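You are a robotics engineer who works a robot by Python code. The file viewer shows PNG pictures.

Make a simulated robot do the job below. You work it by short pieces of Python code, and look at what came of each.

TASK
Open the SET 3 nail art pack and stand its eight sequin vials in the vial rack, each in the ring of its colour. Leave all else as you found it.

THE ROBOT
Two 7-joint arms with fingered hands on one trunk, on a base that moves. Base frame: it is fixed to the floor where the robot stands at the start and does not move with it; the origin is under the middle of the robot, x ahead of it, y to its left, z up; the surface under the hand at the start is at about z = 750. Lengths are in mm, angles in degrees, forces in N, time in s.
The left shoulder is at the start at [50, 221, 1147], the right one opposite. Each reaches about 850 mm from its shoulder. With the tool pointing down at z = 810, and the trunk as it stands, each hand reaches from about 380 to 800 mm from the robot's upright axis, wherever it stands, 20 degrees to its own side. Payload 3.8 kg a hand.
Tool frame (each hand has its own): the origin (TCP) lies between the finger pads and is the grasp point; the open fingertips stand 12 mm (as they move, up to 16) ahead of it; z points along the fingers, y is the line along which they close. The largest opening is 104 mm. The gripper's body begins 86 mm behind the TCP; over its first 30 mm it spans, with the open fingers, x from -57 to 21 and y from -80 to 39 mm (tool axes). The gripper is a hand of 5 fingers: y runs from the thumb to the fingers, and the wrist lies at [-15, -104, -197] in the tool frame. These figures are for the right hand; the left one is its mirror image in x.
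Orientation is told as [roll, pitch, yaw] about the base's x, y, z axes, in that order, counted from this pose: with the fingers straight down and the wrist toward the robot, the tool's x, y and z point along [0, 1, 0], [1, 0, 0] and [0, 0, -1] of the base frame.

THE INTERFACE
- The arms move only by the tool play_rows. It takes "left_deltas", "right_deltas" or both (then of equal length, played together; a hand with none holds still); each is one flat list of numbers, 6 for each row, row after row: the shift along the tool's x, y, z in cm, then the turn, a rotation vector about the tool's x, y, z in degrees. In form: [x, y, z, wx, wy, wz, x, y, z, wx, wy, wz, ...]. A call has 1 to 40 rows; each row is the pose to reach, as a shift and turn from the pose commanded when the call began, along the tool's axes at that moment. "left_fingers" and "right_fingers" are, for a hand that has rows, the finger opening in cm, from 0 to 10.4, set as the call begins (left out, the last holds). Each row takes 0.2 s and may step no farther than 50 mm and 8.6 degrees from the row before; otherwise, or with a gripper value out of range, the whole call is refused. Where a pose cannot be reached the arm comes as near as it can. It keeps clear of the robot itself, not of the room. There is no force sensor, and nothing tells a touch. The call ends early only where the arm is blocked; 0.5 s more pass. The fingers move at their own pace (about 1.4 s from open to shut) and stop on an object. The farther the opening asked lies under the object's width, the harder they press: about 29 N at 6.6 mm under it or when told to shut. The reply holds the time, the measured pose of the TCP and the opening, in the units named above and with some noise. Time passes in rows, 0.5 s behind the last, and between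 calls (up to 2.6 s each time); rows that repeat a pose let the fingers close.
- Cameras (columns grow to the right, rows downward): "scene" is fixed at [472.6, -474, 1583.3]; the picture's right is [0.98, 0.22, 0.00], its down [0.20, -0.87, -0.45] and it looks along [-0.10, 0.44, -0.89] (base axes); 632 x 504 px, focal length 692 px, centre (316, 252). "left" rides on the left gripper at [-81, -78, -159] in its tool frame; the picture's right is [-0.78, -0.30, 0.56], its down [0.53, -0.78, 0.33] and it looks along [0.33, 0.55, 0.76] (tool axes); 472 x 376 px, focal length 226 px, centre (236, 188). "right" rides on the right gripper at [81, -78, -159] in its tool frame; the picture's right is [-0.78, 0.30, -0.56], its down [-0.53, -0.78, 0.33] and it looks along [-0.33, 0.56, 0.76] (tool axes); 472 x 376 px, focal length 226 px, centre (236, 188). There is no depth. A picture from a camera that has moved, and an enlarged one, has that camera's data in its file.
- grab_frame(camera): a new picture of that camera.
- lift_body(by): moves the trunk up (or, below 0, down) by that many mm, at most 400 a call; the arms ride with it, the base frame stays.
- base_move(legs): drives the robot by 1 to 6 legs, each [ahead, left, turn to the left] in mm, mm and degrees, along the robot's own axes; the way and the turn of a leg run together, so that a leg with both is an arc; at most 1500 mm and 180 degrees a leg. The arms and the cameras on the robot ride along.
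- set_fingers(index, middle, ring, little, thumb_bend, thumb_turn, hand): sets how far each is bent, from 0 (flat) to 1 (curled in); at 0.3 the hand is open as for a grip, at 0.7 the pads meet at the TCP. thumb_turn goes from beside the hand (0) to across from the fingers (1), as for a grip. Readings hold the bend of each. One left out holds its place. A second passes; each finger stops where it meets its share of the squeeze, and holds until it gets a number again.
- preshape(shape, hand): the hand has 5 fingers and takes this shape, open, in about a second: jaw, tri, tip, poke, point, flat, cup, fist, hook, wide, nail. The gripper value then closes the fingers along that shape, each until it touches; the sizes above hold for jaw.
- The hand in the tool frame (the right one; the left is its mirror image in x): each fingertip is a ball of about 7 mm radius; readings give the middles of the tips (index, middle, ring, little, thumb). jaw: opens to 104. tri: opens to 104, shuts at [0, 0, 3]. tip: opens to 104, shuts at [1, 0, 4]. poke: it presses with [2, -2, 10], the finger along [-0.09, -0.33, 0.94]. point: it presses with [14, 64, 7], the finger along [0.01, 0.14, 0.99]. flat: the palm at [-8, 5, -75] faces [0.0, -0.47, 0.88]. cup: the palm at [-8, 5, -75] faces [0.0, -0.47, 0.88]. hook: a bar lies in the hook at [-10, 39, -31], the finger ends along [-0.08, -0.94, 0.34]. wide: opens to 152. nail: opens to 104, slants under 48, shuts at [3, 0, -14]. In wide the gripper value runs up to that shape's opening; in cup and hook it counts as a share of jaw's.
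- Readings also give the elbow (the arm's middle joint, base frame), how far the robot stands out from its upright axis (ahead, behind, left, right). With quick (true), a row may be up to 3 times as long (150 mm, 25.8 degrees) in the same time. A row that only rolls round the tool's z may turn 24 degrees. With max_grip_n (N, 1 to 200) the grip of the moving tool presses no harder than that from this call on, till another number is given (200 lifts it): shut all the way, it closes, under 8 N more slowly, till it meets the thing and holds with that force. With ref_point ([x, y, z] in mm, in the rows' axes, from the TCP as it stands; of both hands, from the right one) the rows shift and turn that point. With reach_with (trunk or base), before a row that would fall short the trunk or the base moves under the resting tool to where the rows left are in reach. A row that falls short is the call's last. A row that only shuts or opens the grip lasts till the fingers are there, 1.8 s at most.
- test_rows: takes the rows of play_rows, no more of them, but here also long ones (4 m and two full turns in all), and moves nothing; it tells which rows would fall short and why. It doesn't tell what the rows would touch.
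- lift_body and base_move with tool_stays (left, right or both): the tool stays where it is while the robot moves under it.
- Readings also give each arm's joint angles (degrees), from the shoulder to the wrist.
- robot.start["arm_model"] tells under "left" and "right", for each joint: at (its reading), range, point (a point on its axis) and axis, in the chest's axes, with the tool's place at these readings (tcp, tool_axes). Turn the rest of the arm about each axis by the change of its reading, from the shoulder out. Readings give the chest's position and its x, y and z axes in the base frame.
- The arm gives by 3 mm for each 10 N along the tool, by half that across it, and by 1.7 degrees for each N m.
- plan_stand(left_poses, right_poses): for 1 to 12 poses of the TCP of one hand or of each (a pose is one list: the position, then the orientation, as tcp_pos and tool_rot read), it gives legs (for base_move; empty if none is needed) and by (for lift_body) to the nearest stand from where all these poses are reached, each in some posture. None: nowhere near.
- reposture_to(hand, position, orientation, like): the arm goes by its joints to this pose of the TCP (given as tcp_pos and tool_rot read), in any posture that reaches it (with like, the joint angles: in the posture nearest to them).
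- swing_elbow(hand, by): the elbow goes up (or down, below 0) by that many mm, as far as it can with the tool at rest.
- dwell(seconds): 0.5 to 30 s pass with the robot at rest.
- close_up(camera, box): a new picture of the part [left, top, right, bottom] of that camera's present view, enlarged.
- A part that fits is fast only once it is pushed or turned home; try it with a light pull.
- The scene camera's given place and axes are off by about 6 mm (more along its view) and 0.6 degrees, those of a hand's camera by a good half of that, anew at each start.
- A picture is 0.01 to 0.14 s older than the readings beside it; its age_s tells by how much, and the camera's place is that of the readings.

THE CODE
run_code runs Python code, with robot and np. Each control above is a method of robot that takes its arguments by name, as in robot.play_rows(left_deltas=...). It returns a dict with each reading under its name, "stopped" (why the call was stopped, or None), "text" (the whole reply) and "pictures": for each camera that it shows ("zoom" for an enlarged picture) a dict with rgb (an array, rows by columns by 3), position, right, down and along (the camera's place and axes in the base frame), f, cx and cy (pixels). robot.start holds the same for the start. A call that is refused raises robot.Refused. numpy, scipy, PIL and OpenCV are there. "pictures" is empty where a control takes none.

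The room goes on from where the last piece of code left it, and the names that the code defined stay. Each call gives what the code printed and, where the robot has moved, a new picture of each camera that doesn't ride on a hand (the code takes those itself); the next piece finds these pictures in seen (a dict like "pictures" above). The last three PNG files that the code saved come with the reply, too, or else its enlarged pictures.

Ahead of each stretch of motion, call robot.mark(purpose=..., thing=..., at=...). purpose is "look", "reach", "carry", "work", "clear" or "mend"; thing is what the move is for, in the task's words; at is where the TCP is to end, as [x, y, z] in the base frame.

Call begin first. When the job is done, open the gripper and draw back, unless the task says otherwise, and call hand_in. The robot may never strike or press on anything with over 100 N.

Request:
begin()

```text
The code runs in /workdir/runs/start0.
clock: 0.0
left_tcp_pos: [493.9, -51.7, 1067.2]
left_tool_rot: [0.0, 0.0, 0.1]
left_finger_gap: 103.9
left_shape: jaw
left_bend: [0.3, 0.3, 0.3, 0.3, 0.3, 0.97]
left_fingertips: [[-6.6, 58.2, 3.4], [10.4, 59.0, 4.6], [28.7, 60.5, -0.4], [43.3, 57.3, -19.9], [-0.2, -59.2, 1.7]]
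left_joint angles: [80.9, 6.1, -53.4, 100.7, 35.1, -115.1, 62.7]
left_elbow: [335.4, 226.8, 1076.2]
right_tcp_pos: [384.6, -398.8, 966.7]
right_tool_rot: [0.0, 0.0, 0.0]
right_finger_gap: 103.9
right_shape: jaw
right_bend: [0.3, 0.3, 0.3, 0.3, 0.3, 0.97]
right_fingertips: [[5.7, 57.8, 3.4], [-11.3, 59.3, 4.2], [-28.6, 58.7, 0.1], [-42.9, 57.5, -18.5], [0.0, -59.2, 2.4]]
right_joint angles: [37.3, 129.2, -43.5, 133.4, 93.0, -27.6, 27.7]
right_elbow: [-14.4, -459.5, 1304.3]
trunk travel left (down, up): [-225.0, 231.0]
robot x, y, heading: [3.7, -6.8, 0.2]
stands out: [570.0, 316.0, 295.0, 532.0]
chest position: [10.0, 0.0, 1152.1]
chest axes: [[0.99, 0.0, -0.141], [0.0, 1.0, 0.0001], [0.141, -0.0001, 0.99]]
at 0 s; pictures: scene
```

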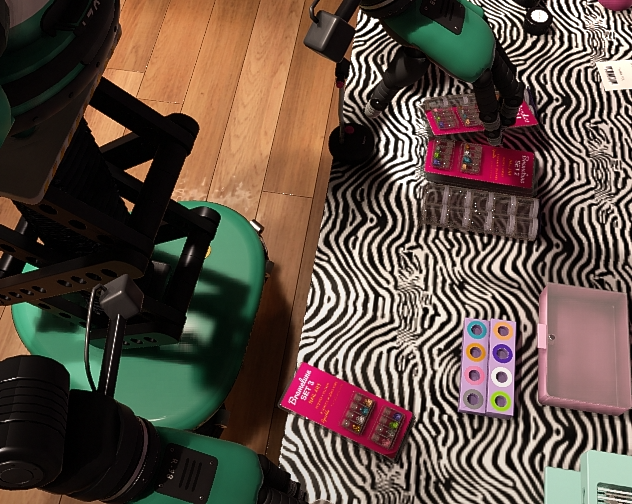

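```python
import numpy as np
from PIL import Image
print(robot.start.keys())
print(robot.start['text'])
print(robot.start['arm_model'])
def save(p,name):
    Image.fromarray(np.array(p['rgb']).astype(np.uint8)).save(name)
def cu(cam,box,name):
    r=robot.close_up(camera=cam,box=box)
    p=r['pictures']['zoom']
    save(p,name)
    return p
a=cu('scene',[270,350,425,470],'a.png')
print({k:v for k,v in a.items() if k!='rgb'},a['rgb'].shape)
b=cu('scene',[430,300,560,430],'b.png')
c=cu('scene',[400,80,560,250],'c.png')
```

```text
dict_keys(['stopped', 'text', 'clock', 'left_tcp_pos', 'left_tool_rot', 'left_finger_gap', 'left_shape', 'left_bend', 'left_fingertips', 'left_joint angles', 'left_elbow', 'right_tcp_pos', 'right_tool_rot', 'right_finger_gap', 'right_shape', 'right_bend', 'right_fingertips', 'right_joint angles', 'right_elbow', 'trunk travel left (down, up)', 'robot x, y, heading', 'stands out', 'chest position', 'chest axes', 'pictures', 'arm_model'])
clock: 0.0
left_tcp_pos: [493.9, -51.7, 1067.2]
left_tool_rot: [0.0, 0.0, 0.1]
left_finger_gap: 103.9
left_shape: jaw
left_bend: [0.3, 0.3, 0.3, 0.3, 0.3, 0.97]
left_fingertips: [[-6.6, 58.2, 3.4], [10.4, 59.0, 4.6], [28.7, 60.5, -0.4], [43.3, 57.3, -19.9], [-0.2, -59.2, 1.7]]
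left_joint angles: [80.9, 6.1, -53.4, 100.7, 35.1, -115.1, 62.7]
left_elbow: [335.4, 226.8, 1076.2]
right_tcp_pos: [384.6, -398.8, 966.7]
right_tool_rot: [0.0, 0.0, 0.0]
right_finger_gap: 103.9
right_shape: jaw
right_bend: [0.3, 0.3, 0.3, 0.3, 0.3, 0.97]
right_fingertips: [[5.7, 57.8, 3.4], [-11.3, 59.3, 4.2], [-28.6, 58.7, 0.1], [-42.9, 57.5, -18.5], [0.0, -59.2, 2.4]]
right_joint angles: [37.3, 129.2, -43.5, 133.4, 93.0, -27.6, 27.7]
right_elbow: [-14.4, -459.5, 1304.3]
trunk travel left (down, up): [-225.0, 231.0]
robot x, y, heading: [3.7, -6.8, 0.2]
stands out: [570.0, 316.0, 295.0, 532.0]
chest position: [10.0, 0.0, 1152.1]
chest axes: [[0.99, 0.0, -0.141], [0.0, 1.0, 0.0001], [0.141, -0.0001, 0.99]]
{'left': {'at': [80.86, 6.08, -53.41, 100.69, 35.09, -115.15, 62.66], 'range': [[-66.0, 170.0], [-23.0, 147.0], [-147.0, 147.0], [2.0, 144.0], [-164.0, 164.0], [-115.0, 115.0], [-172.0, 172.0]], 'point': [[39.7, 152.2, 0.2], [39.7, 221.2, 0.2], [125.7, 230.5, -13.6], [331.7, 228.5, -28.9], [360.5, 142.8, 32.1], [359.0, -36.5, 164.7], [398.0, -36.5, 125.8]], 'axis': [[0.0, -1.0, 0.0001], [0.1587, 0.0001, 0.9873], [-0.9818, -0.1058, 0.1578], [-0.0651, -0.5928, -0.8027], [0.0067, 0.8041, -0.5944], [-0.627, -0.4597, -0.629], [-0.708, -0.0006, 0.7062]], 'slides': [False, False, False, False, False, False, False], 'tcp': [490.1, -51.4, -16.0], 'tool_axes': [[-0.0007, 1.0, 0.0001], [0.9901, 0.0007, 0.1404], [0.1404, 0.0002, -0.9901]]}, 'right': {'at': [37.31, 129.22, -43.54, 133.38, 93.04, -27.63, 27.72], 'range': [[-66.0, 170.0], [-23.0, 147.0], [-147.0, 147.0], [2.0, 144.0], [-164.0, 164.0], [-115.0, 115.0], [-172.0, 172.0]], 'point': [[39.7, -151.9, 0.2], [39.7, -221.0, 0.3], [6.1, -288.8, 44.3], [-45.6, -460.1, 147.6], [60.7, -463.0, 123.6], [265.3, -414.9, 49.0], [304.3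, -414.9, 10.2]], 'axis': [[0.0, -1.0, 0.0001], [-0.7953, -0.0001, -0.6063], [-0.3833, -0.7747, 0.5029], [0.2074, 0.4584, 0.8642], [0.9174, 0.2155, -0.3345], [0.3281, -0.8853, 0.3295], [0.7084, -0.0001, -0.7058]], 'slides': [False, False, False, False, False, False, False], 'tcp': [396.6, -399.9, -131.6], 'tool_axes': [[0.0002, 1.0, 0.0001], [0.99, -0.0003, 0.141], [0.141, 0.0, -0.99]]}}
{'position': array([ 472.6, -474. , 1583.3]), 'right': array([0.9758, 0.2188, 0.    ]), 'down': array([ 0.1957, -0.8726, -0.4476]), 'along': array([-0.0979,  0.4367, -0.8943]), 'f': 2823.1, 'cx': 187.6, 'cy': -392.2, 'age_s': 0.118} (504, 632, 3)
at 0 s; pictures: a.png, b.png, c.png
```

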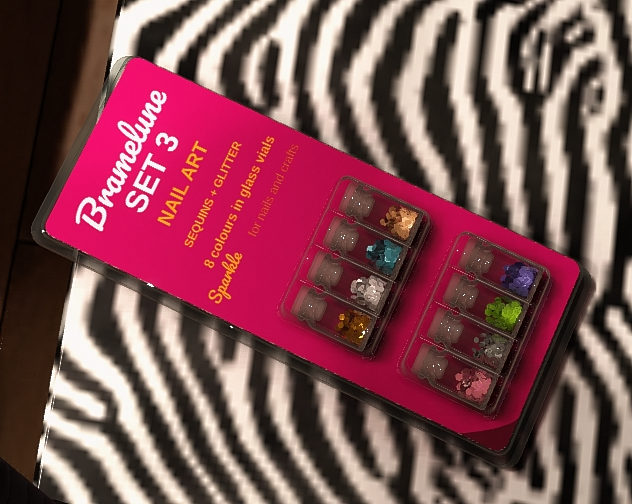

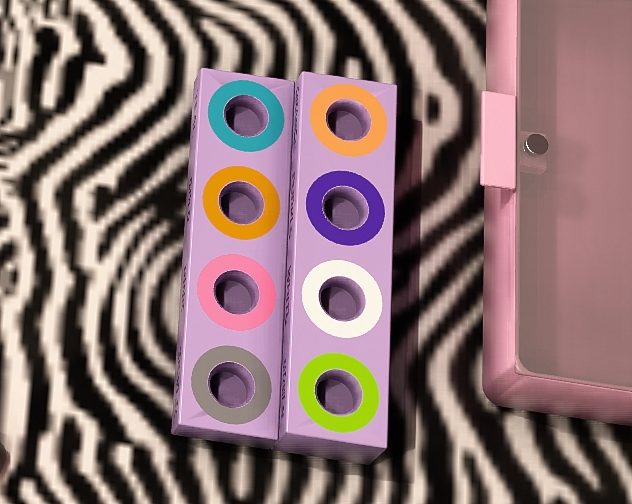

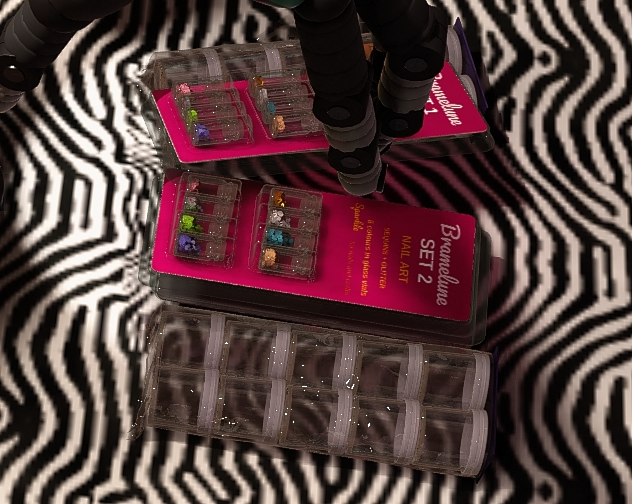

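```python
a=cu('scene',[272,355,352,430],'a.png')
b=cu('scene',[335,385,420,465],'b.png')
r=robot.grab_frame(camera='right'); save(r['pictures']['right'],'c.png'); R0=r['pictures']['right']
print({k:v for k,v in R0.items() if k!='rgb'})
```

```text
{'position': array([ 307.5, -319.9, 1123.1]), 'right': array([ 0.2968, -0.7764,  0.556 ]), 'down': array([-0.7773, -0.5346, -0.3318]), 'along': array([ 0.5549, -0.3336, -0.7621]), 'f': 225.5, 'cx': 236.0, 'cy': 188.0, 'age_s': 0.047}
at 0 s; pictures: a.png, b.png, c.png
```

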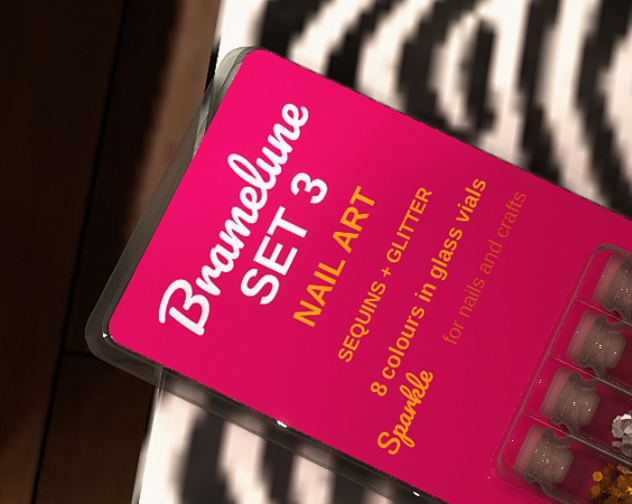

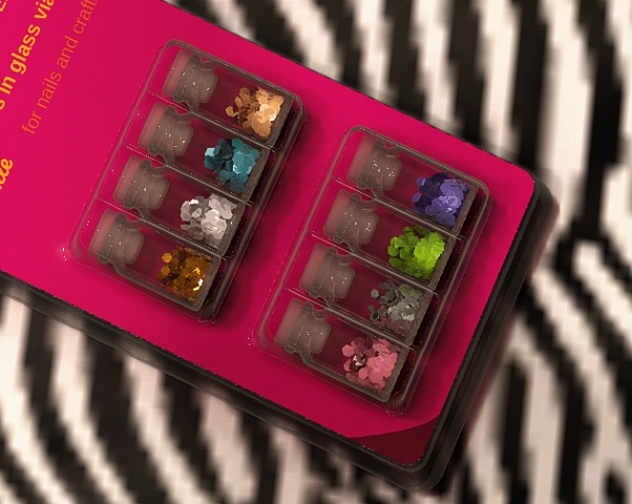

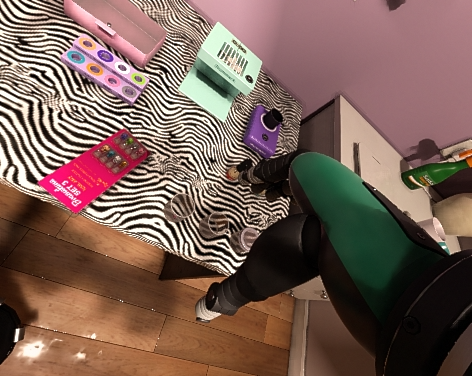

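```python
a=cu('right',[30,115,160,220],'a.png')
r=robot.grab_frame(camera='left'); save(r['pictures']['left'],'c.png'); L0=r['pictures']['left']
print({k:v for k,v in L0.items() if k!='rgb'})
b=cu('right',[50,20,160,110],'b.png')
```

```text
{'position': array([ 416.5, -132.5, 1224.8]), 'right': array([-0.2962, -0.7766, -0.556 ]), 'down': array([-0.7779,  0.5339, -0.3314]), 'along': array([ 0.5542,  0.3343, -0.7622]), 'f': 225.5, 'cx': 236.0, 'cy': 188.0, 'age_s': 0.015}
at 0 s; pictures: a.png, c.png, b.png
```

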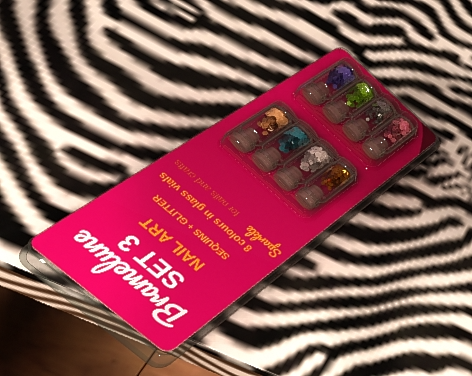

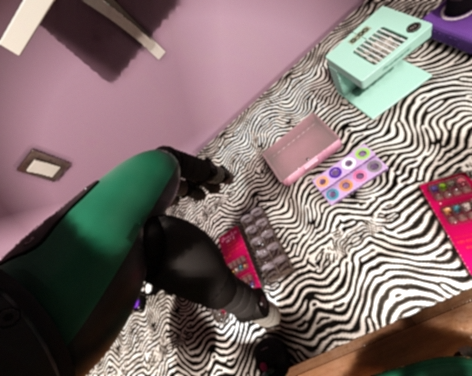

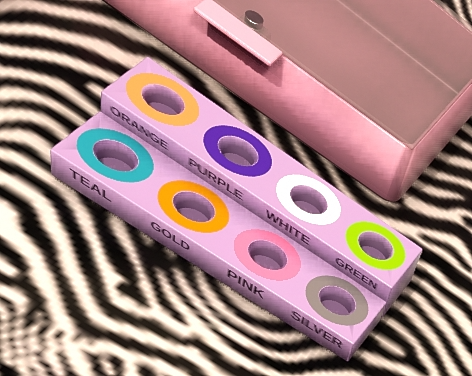

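```python
a=cu('right',[33,160,108,220],'a.png')
b=cu('right',[85,122,160,182],'b.png')
c=cu('scene',[360,415,420,463],'c.png')
for n in 'abc':
    im=Image.open(n+'.png'); im=im.resize((im.width*2,im.height*2),Image.LANCZOS); im.save(n+'.png')
```

```text
at 0 s; pictures: a.png, b.png, c.png
```

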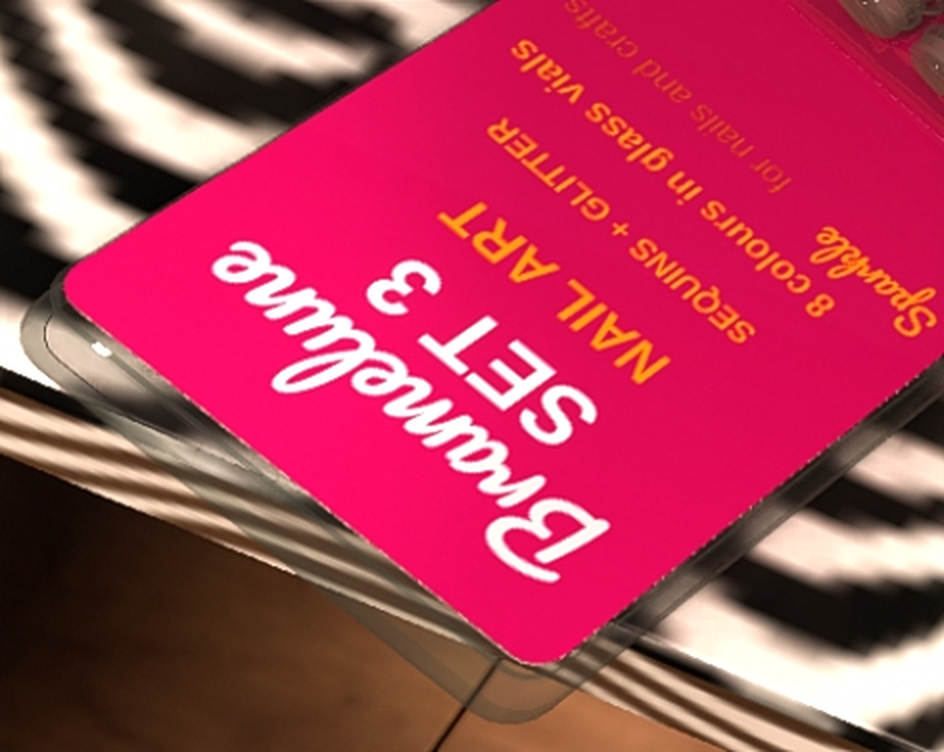

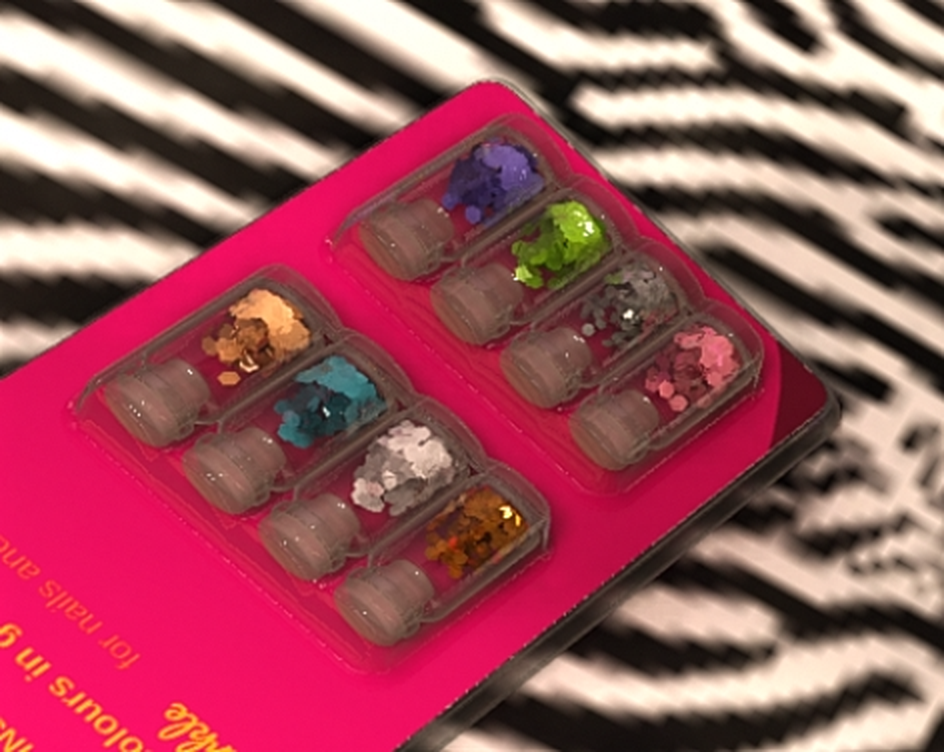

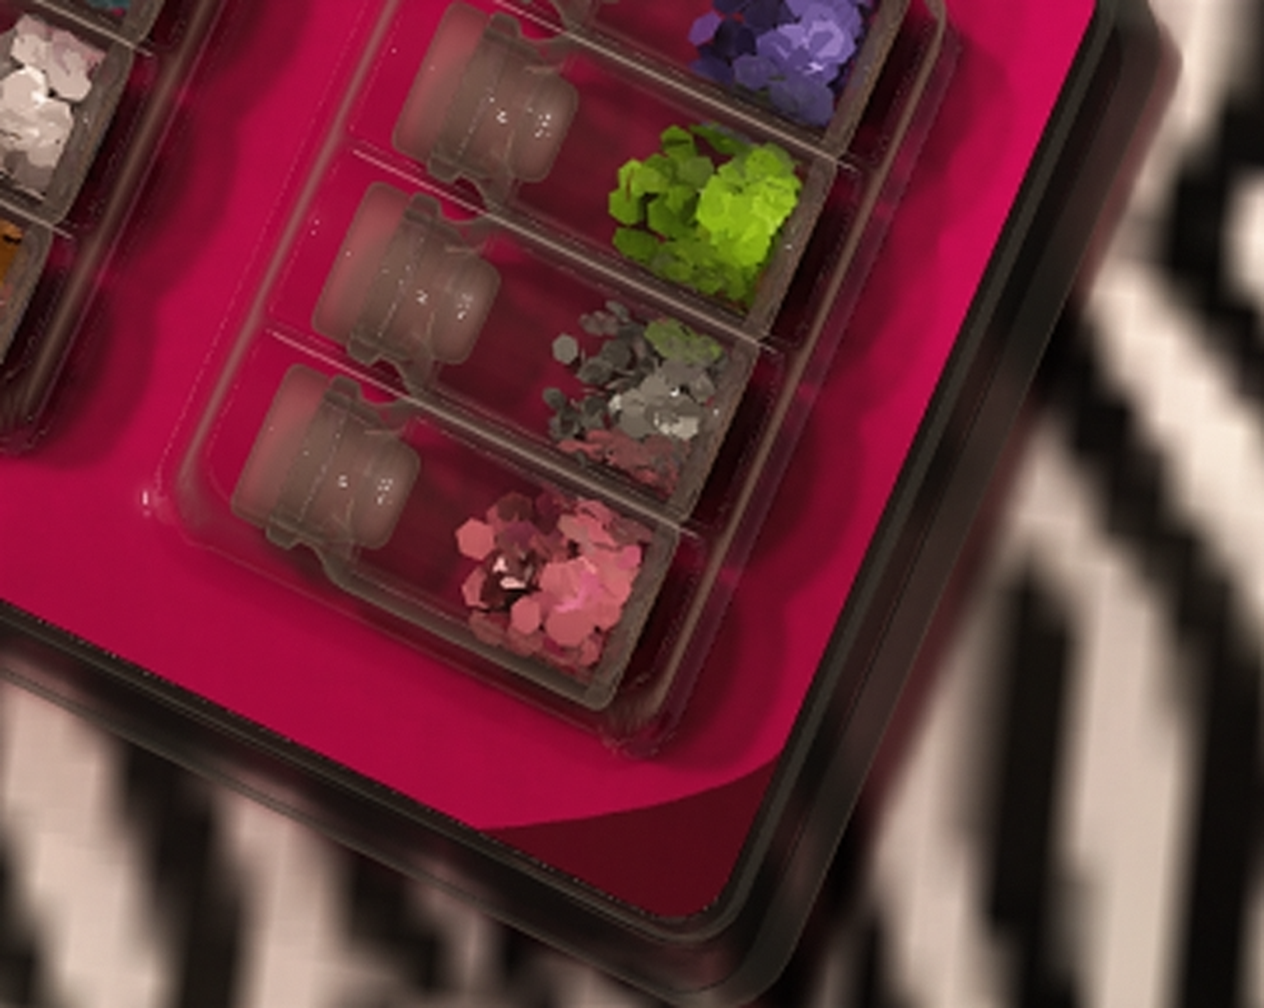

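```python
def cu2(cam,box,name,k=2,gamma=1.0):
    r=robot.close_up(camera=cam,box=box)
    p=r['pictures']['zoom']
    x=np.array(p['rgb']).astype(float)/255
    x=(x**gamma*255).astype(np.uint8)
    im=Image.fromarray(x); im=im.resize((im.width*k,im.height*k),Image.LANCZOS); im.save(name)
    p=dict(p); p['k']=k
    return p
a=cu2('scene',[272,355,347,415],'a.png',2,0.6)
b=cu2('scene',[480,130,560,200],'b.png',2,0.6)
c=cu2('scene',[405,85,485,195],'c.png',2,0.6)
```

```text
at 0 s; pictures: a.png, b.png, c.png
```

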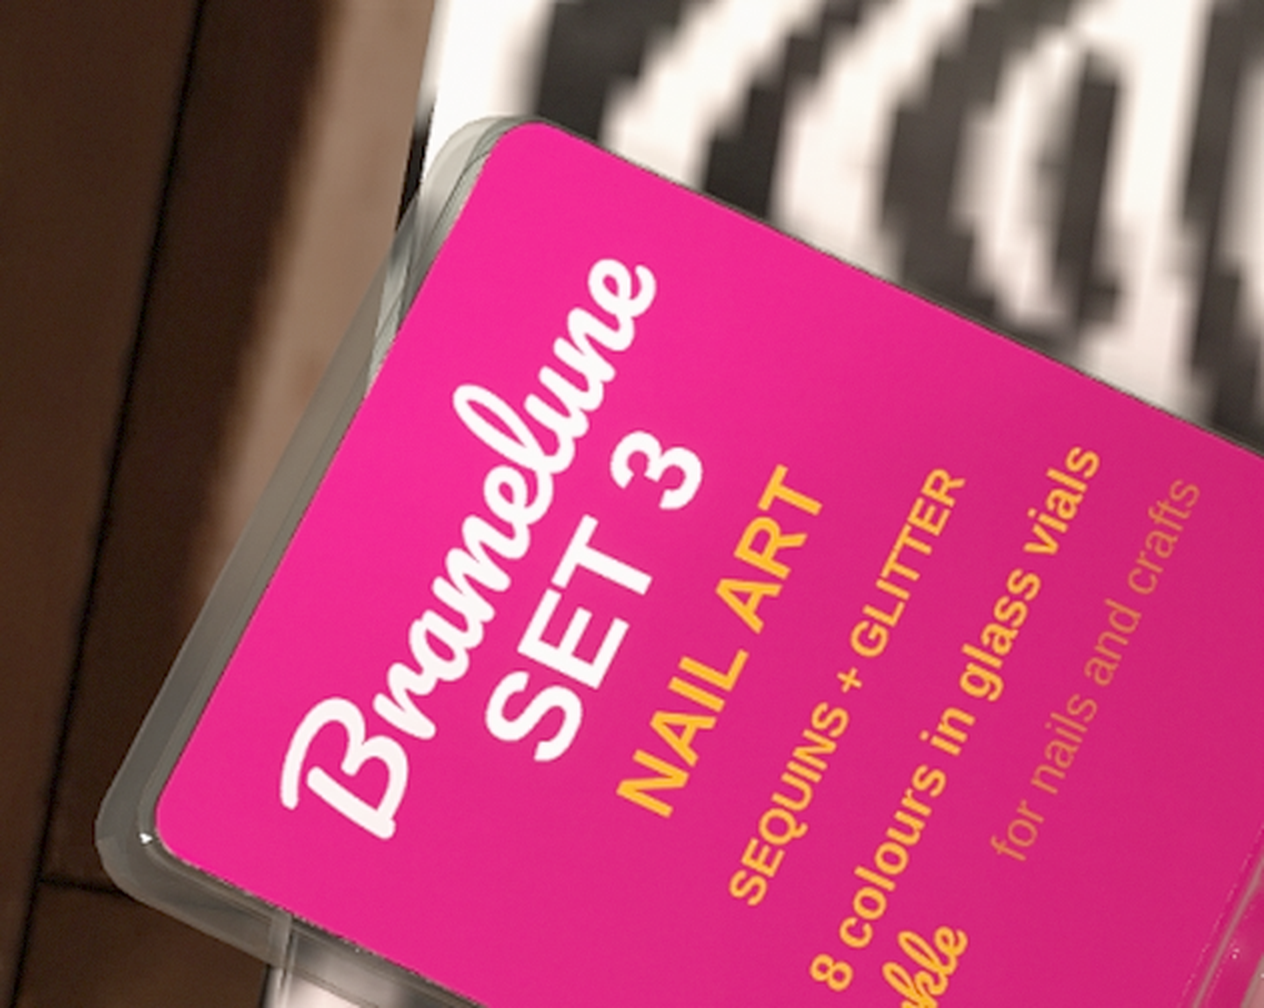

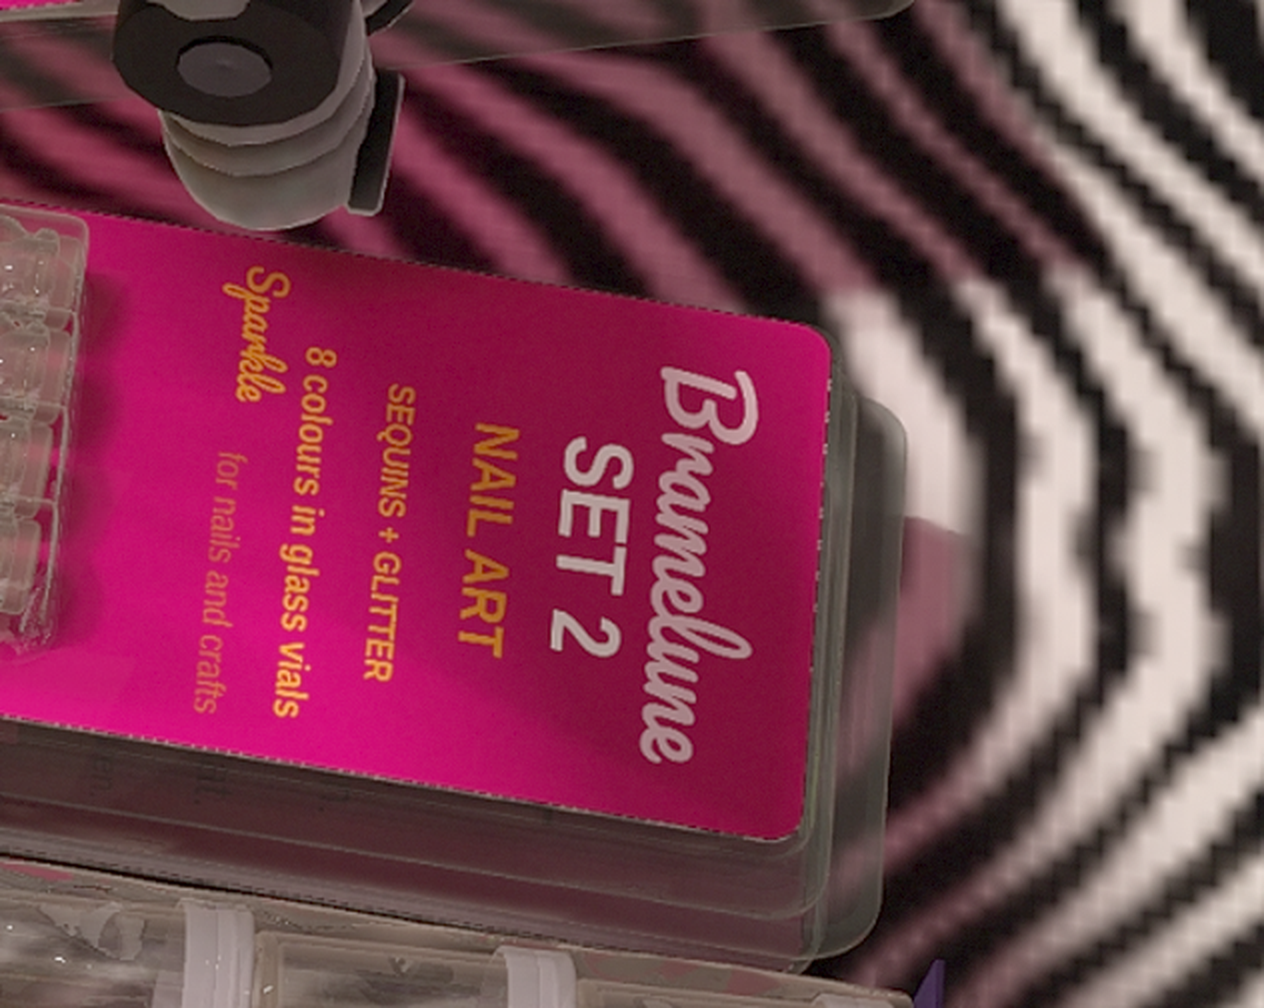

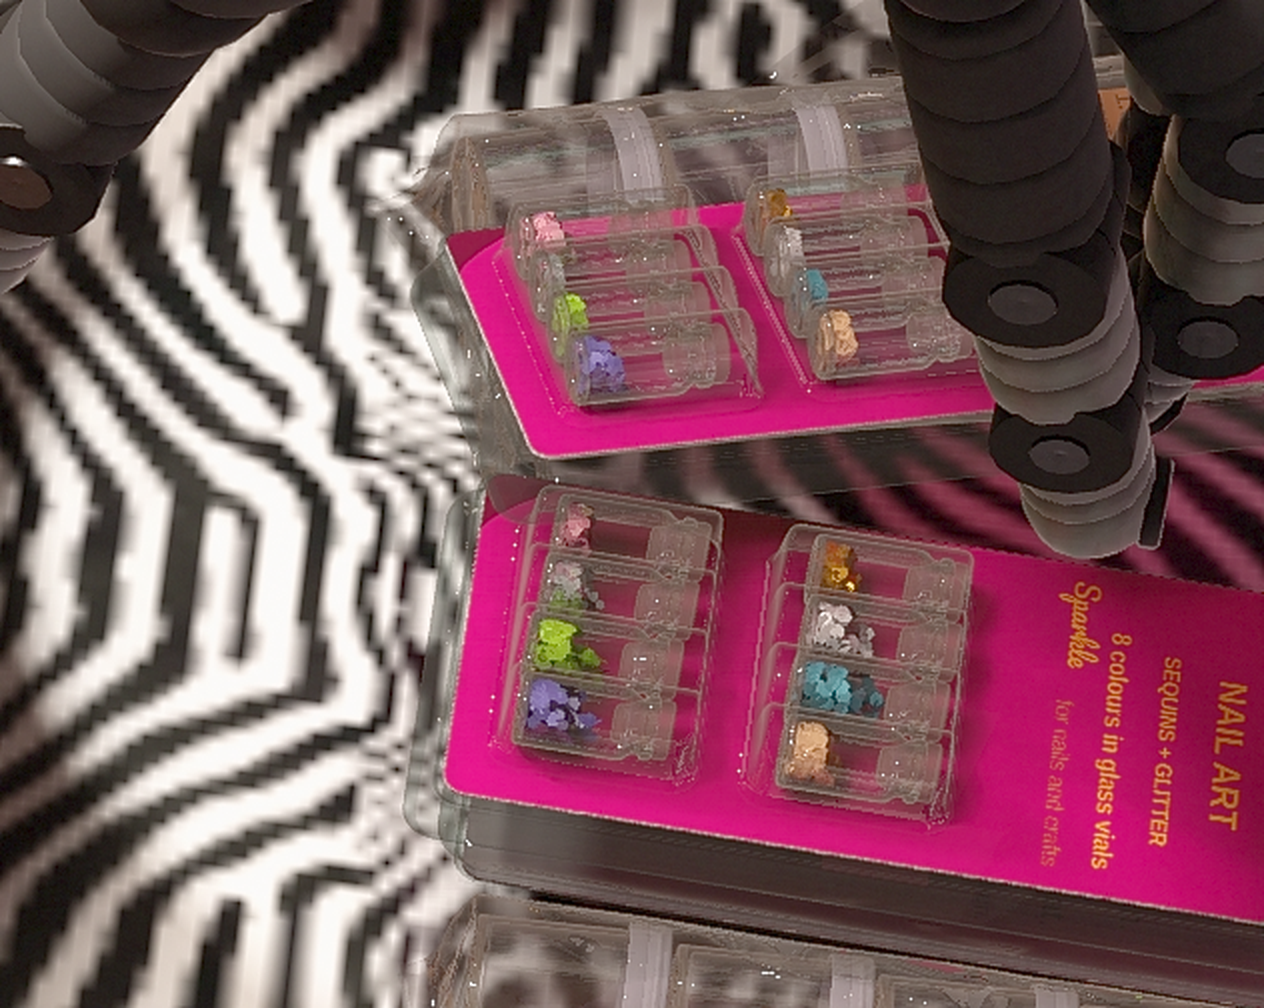

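```python
def ray(p,u,v):
    k=p.get('k',1)
    u=(u+0.0)/k; v=(v+0.0)/k
    d=np.array(p['along'])+np.array(p['right'])*(u-p['cx'])/p['f']+np.array(p['down'])*(v-p['cy'])/p['f']
    return np.array(p['position'],float),d/np.linalg.norm(d)
def tri(*rs):
    A=np.zeros((3,3));b=np.zeros(3)
    for o,d in rs:
        M=np.eye(3)-np.outer(d,d);A+=M;b+=M@o
    x=np.linalg.solve(A,b)
    return x.round(1),[round(float(np.linalg.norm(np.cross(x-o,d))),1) for o,d in rs]
def onz(p,u,v,z):
    o,d=ray(p,u,v); return (o+d*(z-o[2])/d[2]).round(1)
def proj(p,X):
    X=np.array(X,float)-np.array(p['position']); k=p.get('k',1)
    z=X@np.array(p['along'])
    return np.array([p['cx']+p['f']*(X@np.array(p['right']))/z,p['cy']+p['f']*(X@np.array(p['down']))/z])*k
S1=cu2('scene',[270,350,425,470],'a.png',2)
R1=cu2('right',[30,115,160,220],'b.png',2)
L1=cu2('left',[380,150,472,280],'c.png',2)
```

```text
at 0 s; pictures: a.png, b.png, c.png
```

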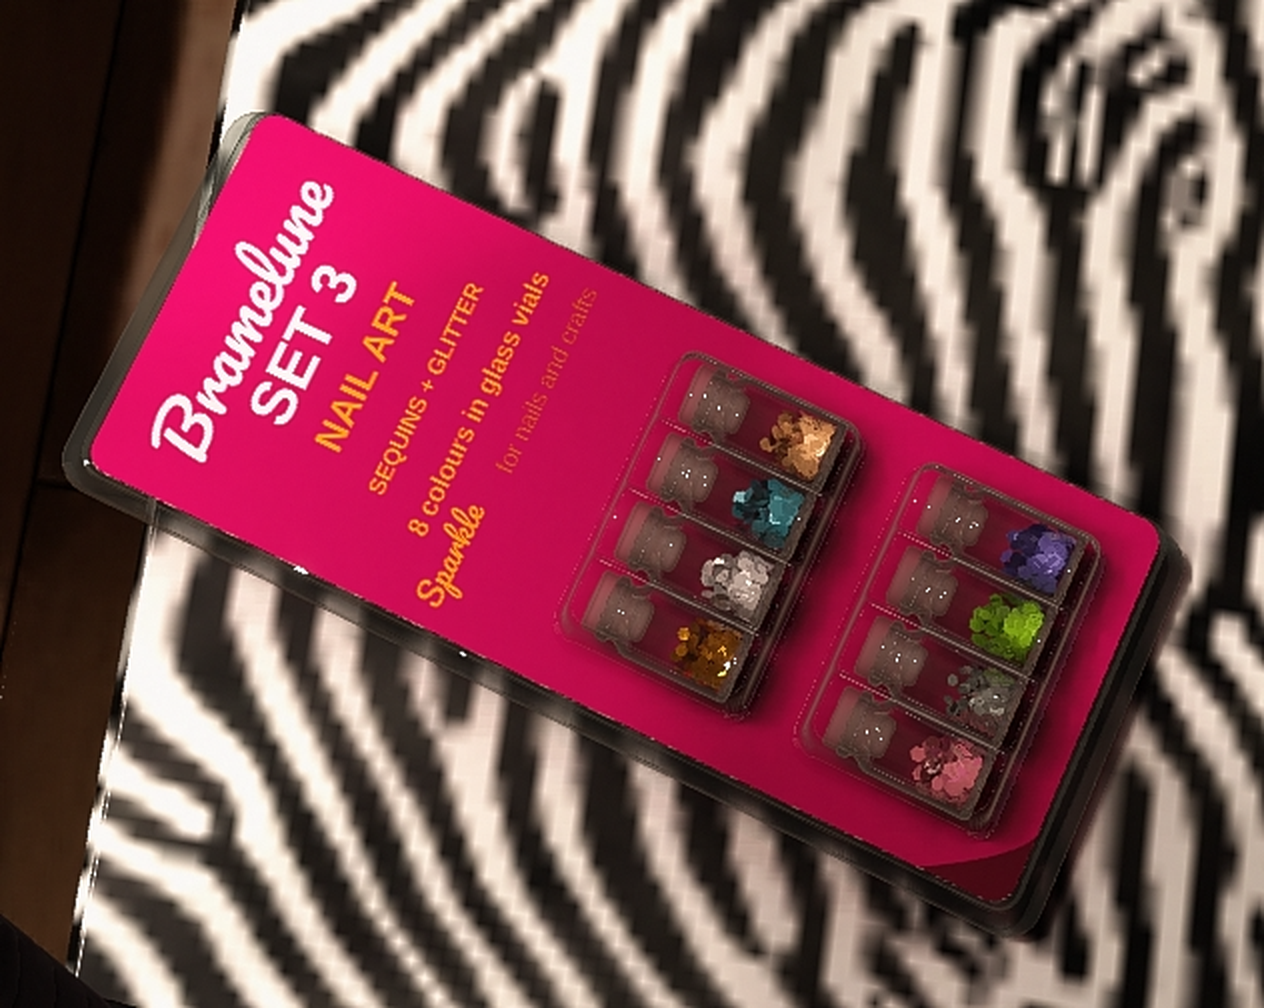

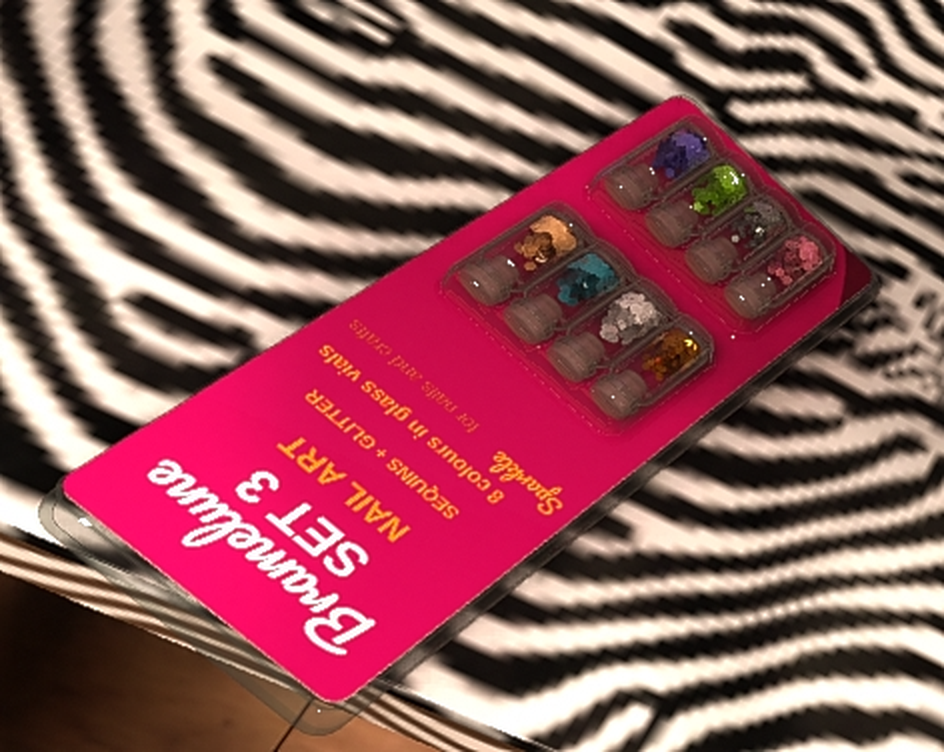

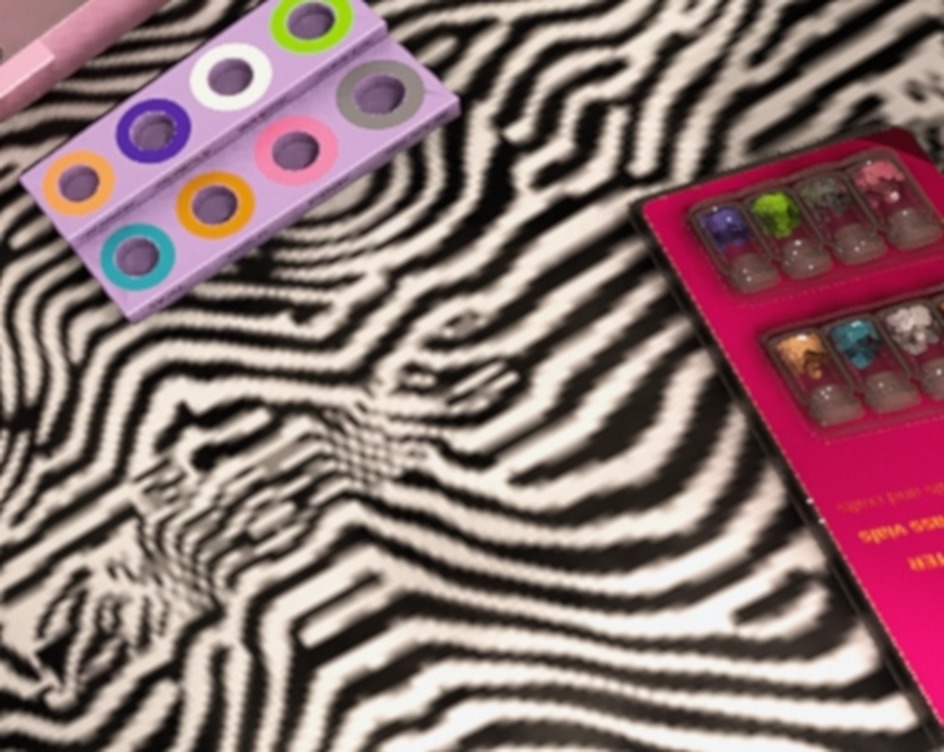

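```python
pts={'cardTR':((258,106),(56,487)),'cardTL':((83,469),(335,711)),'cardBR':((1166,524),(681,90)),'cardBL':((1006,910),(879,279)),
'three':((340,283),(250,487)),'dark1':((917,863),(836,315)),'dark2':((1033,842),(845,250)),
'orange':((803,445),(547,240)),'pink':((948,767),(793,260))}
for n,(s,r) in pts.items():
    print(n,tri(ray(S1,*s),ray(R1,*r)))
print('BR 3',tri(ray(S1,1166,524),ray(R1,681,90),ray(L1,638,205)))
print('flTL',tri(ray(S1,66,478),ray(R1,328,733)))
print('flTR',tri(ray(S1,240,118),ray(R1,38,515)))
S2=cu2('scene',[430,300,560,430],'a.png',2)
R2=cu2('right',[50,20,160,110],'b.png',2)
```

```text
cardTR (array([ 398. , -217.7,  757.9]), [4.2, 4.2])
cardTL (array([ 385.6, -275.2,  748.2]), [4.2, 4.2])
cardBR (array([ 542.7, -250. ,  758.8]), [4.8, 4.8])
cardBL (array([ 530. , -309.4,  755.9]), [4.4, 4.4])
three (array([ 416.1, -239. ,  749.9]), [4.6, 4.6])
dark1 (array([ 516.5, -305.7,  753.4]), [3.9, 3.9])
dark2 (array([ 532.1, -299.1,  755.4]), [4.3, 4.3])
orange (array([ 488.6, -251.3,  762.9]), [4.8, 4.8])
pink (array([ 518.1, -292.2,  761.5]), [4.8, 4.8])
BR 3 (array([ 542.3, -249.7,  757.9]), [4.9, 4.8, 1.3])
flTL (array([ 382.7, -275.7,  741.7]), [4.0, 4.0])
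flTR (array([ 394.7, -216.2,  747. ]), [4.7, 4.7])
at 0 s; pictures: a.png, b.png
```

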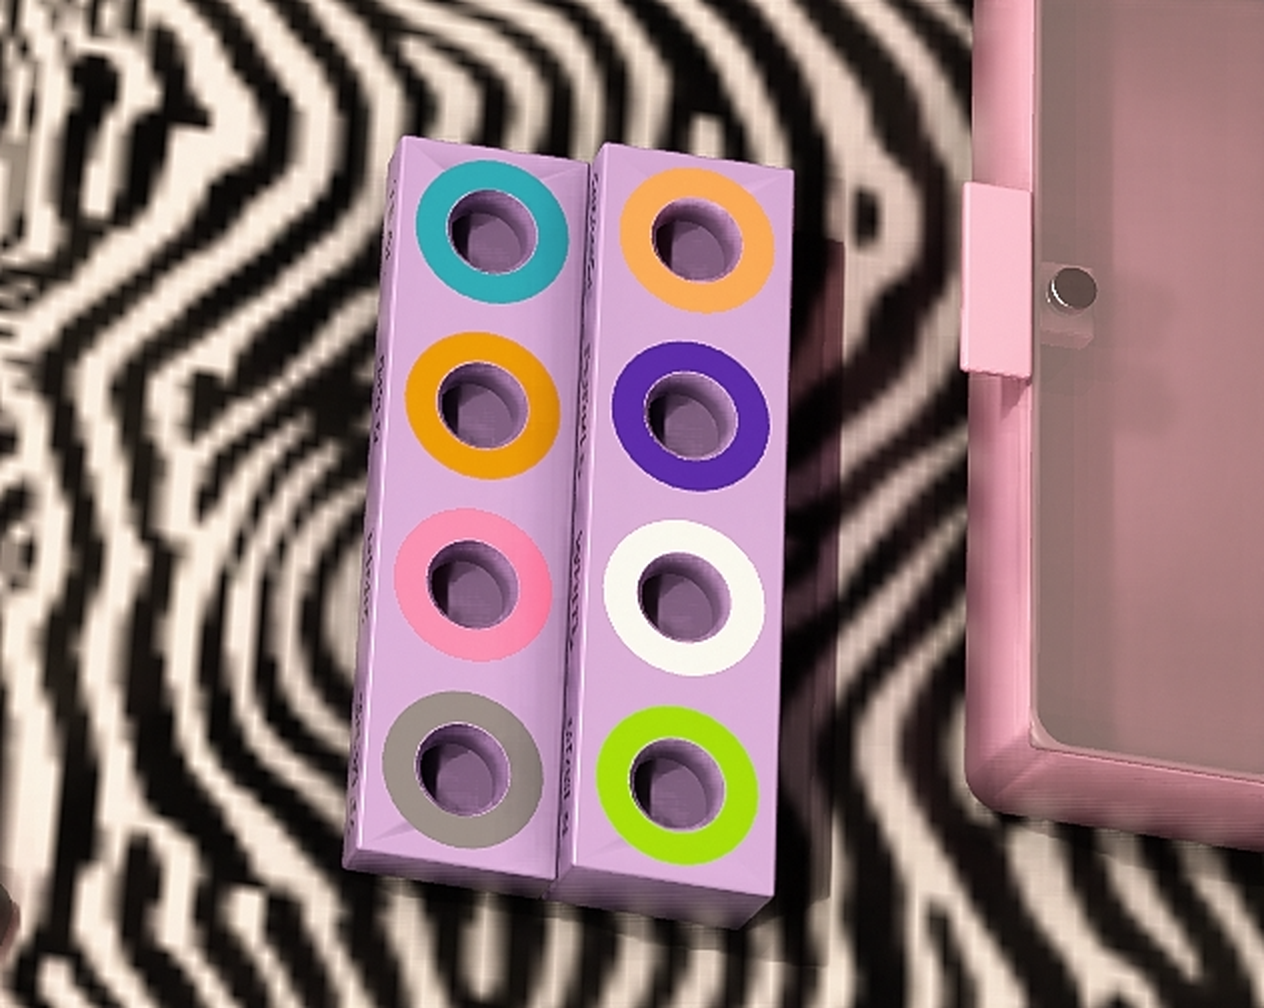

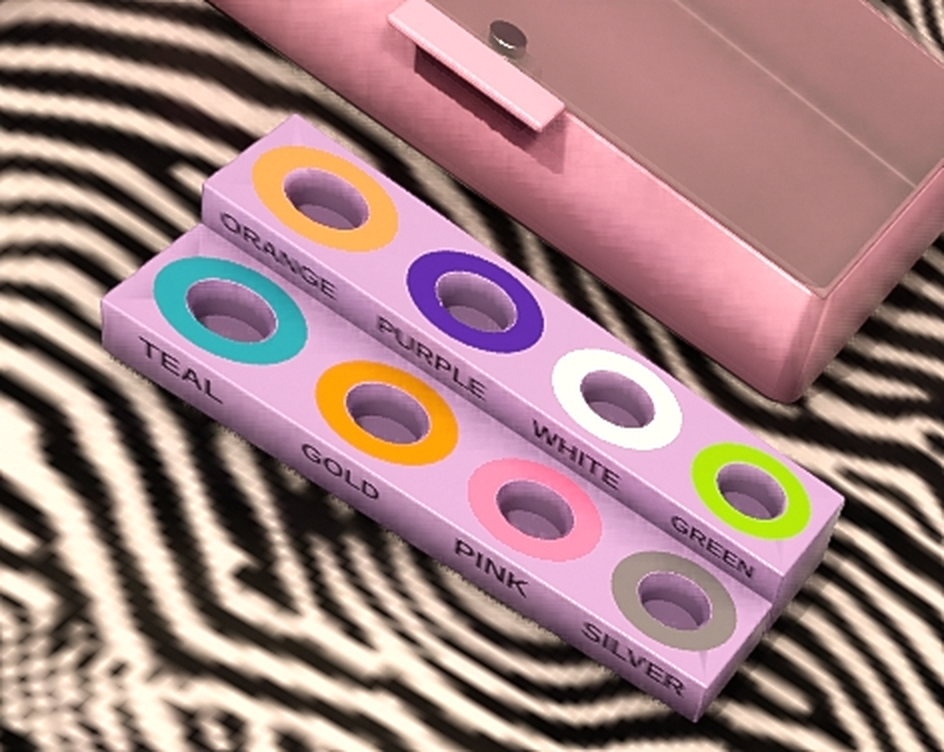

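```python
def cuavg(cam,box,name,n=4,k=2,gamma=0.6,crop=None):
    acc=0
    for i in range(n):
        p=robot.close_up(camera=cam,box=box)['pictures']['zoom']
        acc=acc+np.array(p['rgb']).astype(float)
    x=acc/n/255
    x=(x**gamma*255).astype(np.uint8)
    im=Image.fromarray(x); im=im.resize((im.width*k,im.height*k),Image.LANCZOS); im.save(name)
    p=dict(p); p['k']=k; p['rgb']=acc/n
    return p
a=cuavg('scene',[385,405,425,465],'a.png',6,2,0.45)
b=cuavg('scene',[272,385,332,433],'b.png',6,2,0.45)
c=cuavg('right',[33,178,88,222],'c.png',6,2,0.55)
print(robot.grab_frame(camera='scene')['clock'])
```

```text
Traceback (most recent call last):
  File "code8", line 14, in <module>
    print(robot.grab_frame(camera='scene')['clock'])
          ~~~~~~~~~~~~~~~~~~~~~~~~~~~~~~~~^^^^^^^^^
KeyError: 'clock'
at 0 s; pictures: a.png, b.png, c.png
```

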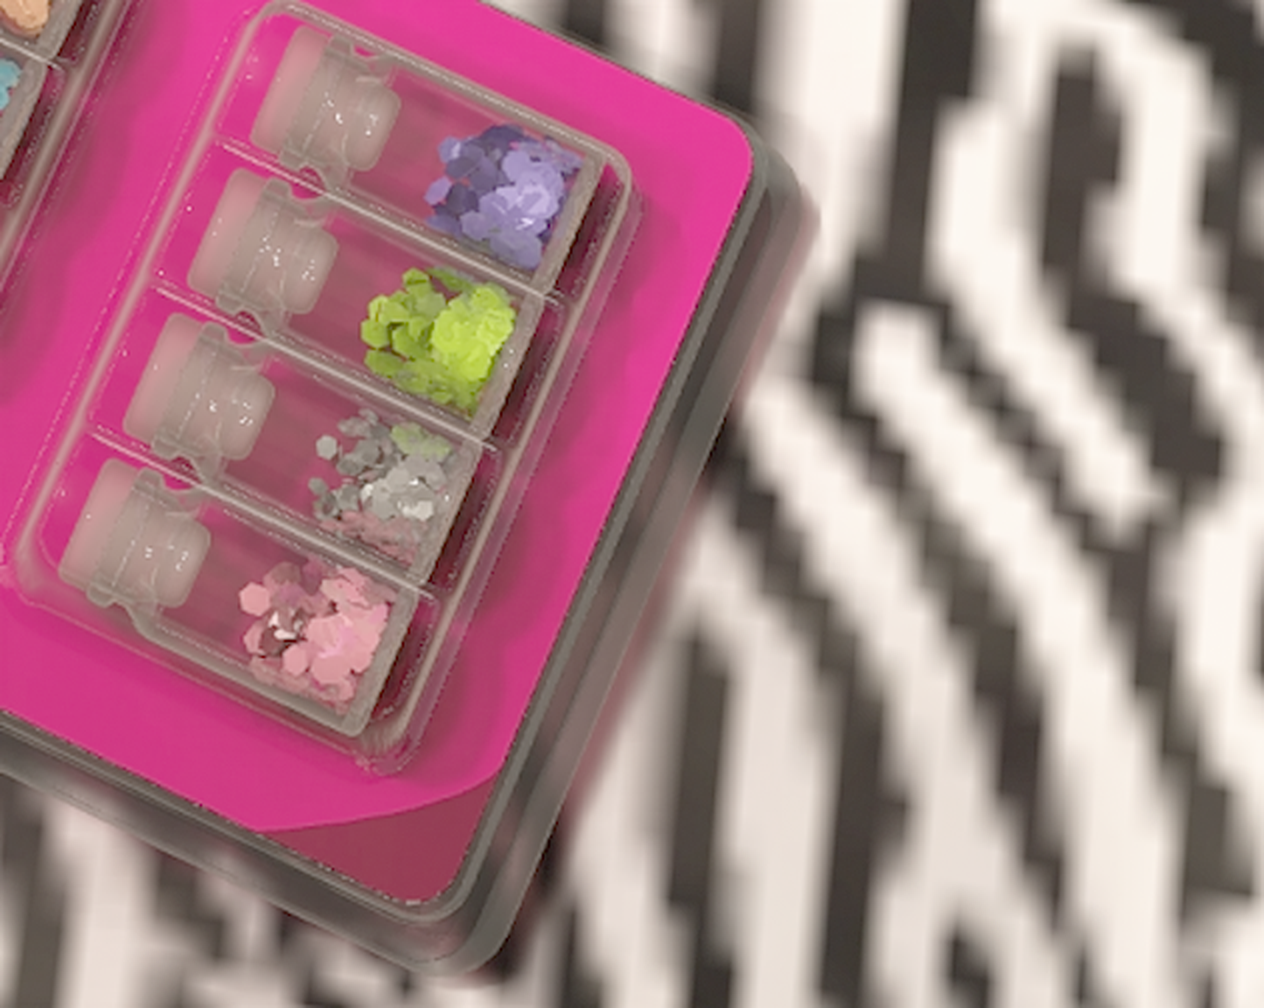

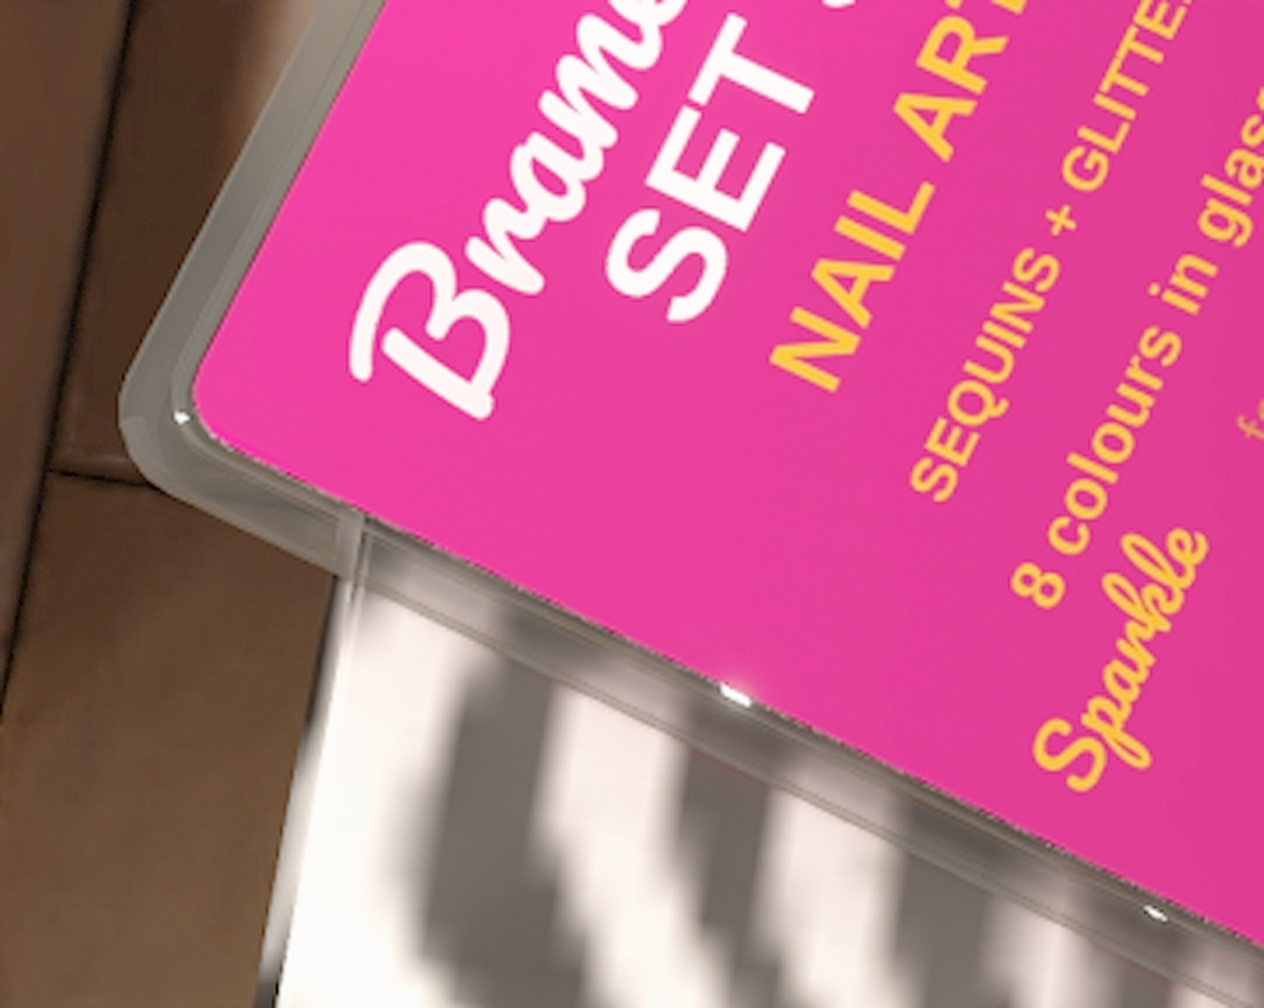

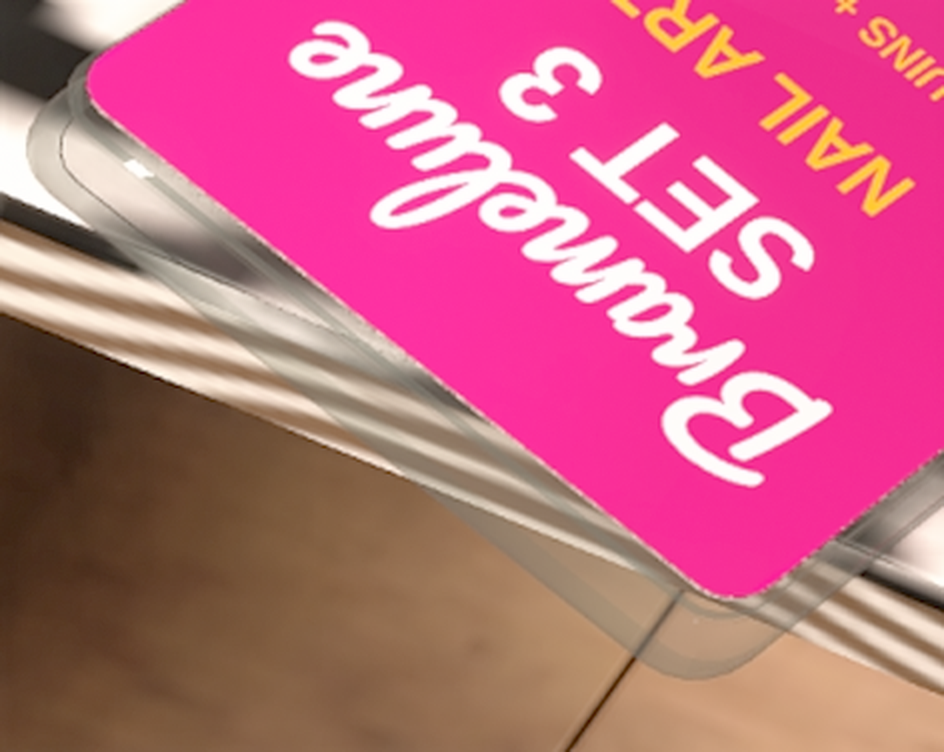

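```python
a=cuavg('scene',[470,150,550,210],'a.png',6,2,0.45)
b=cuavg('scene',[470,75,550,140],'b.png',6,2,0.45)
c=cuavg('left',[205,200,305,310],'c.png',6,2,0.55)
```

```text
at 0 s; pictures: a.png, b.png, c.png
```

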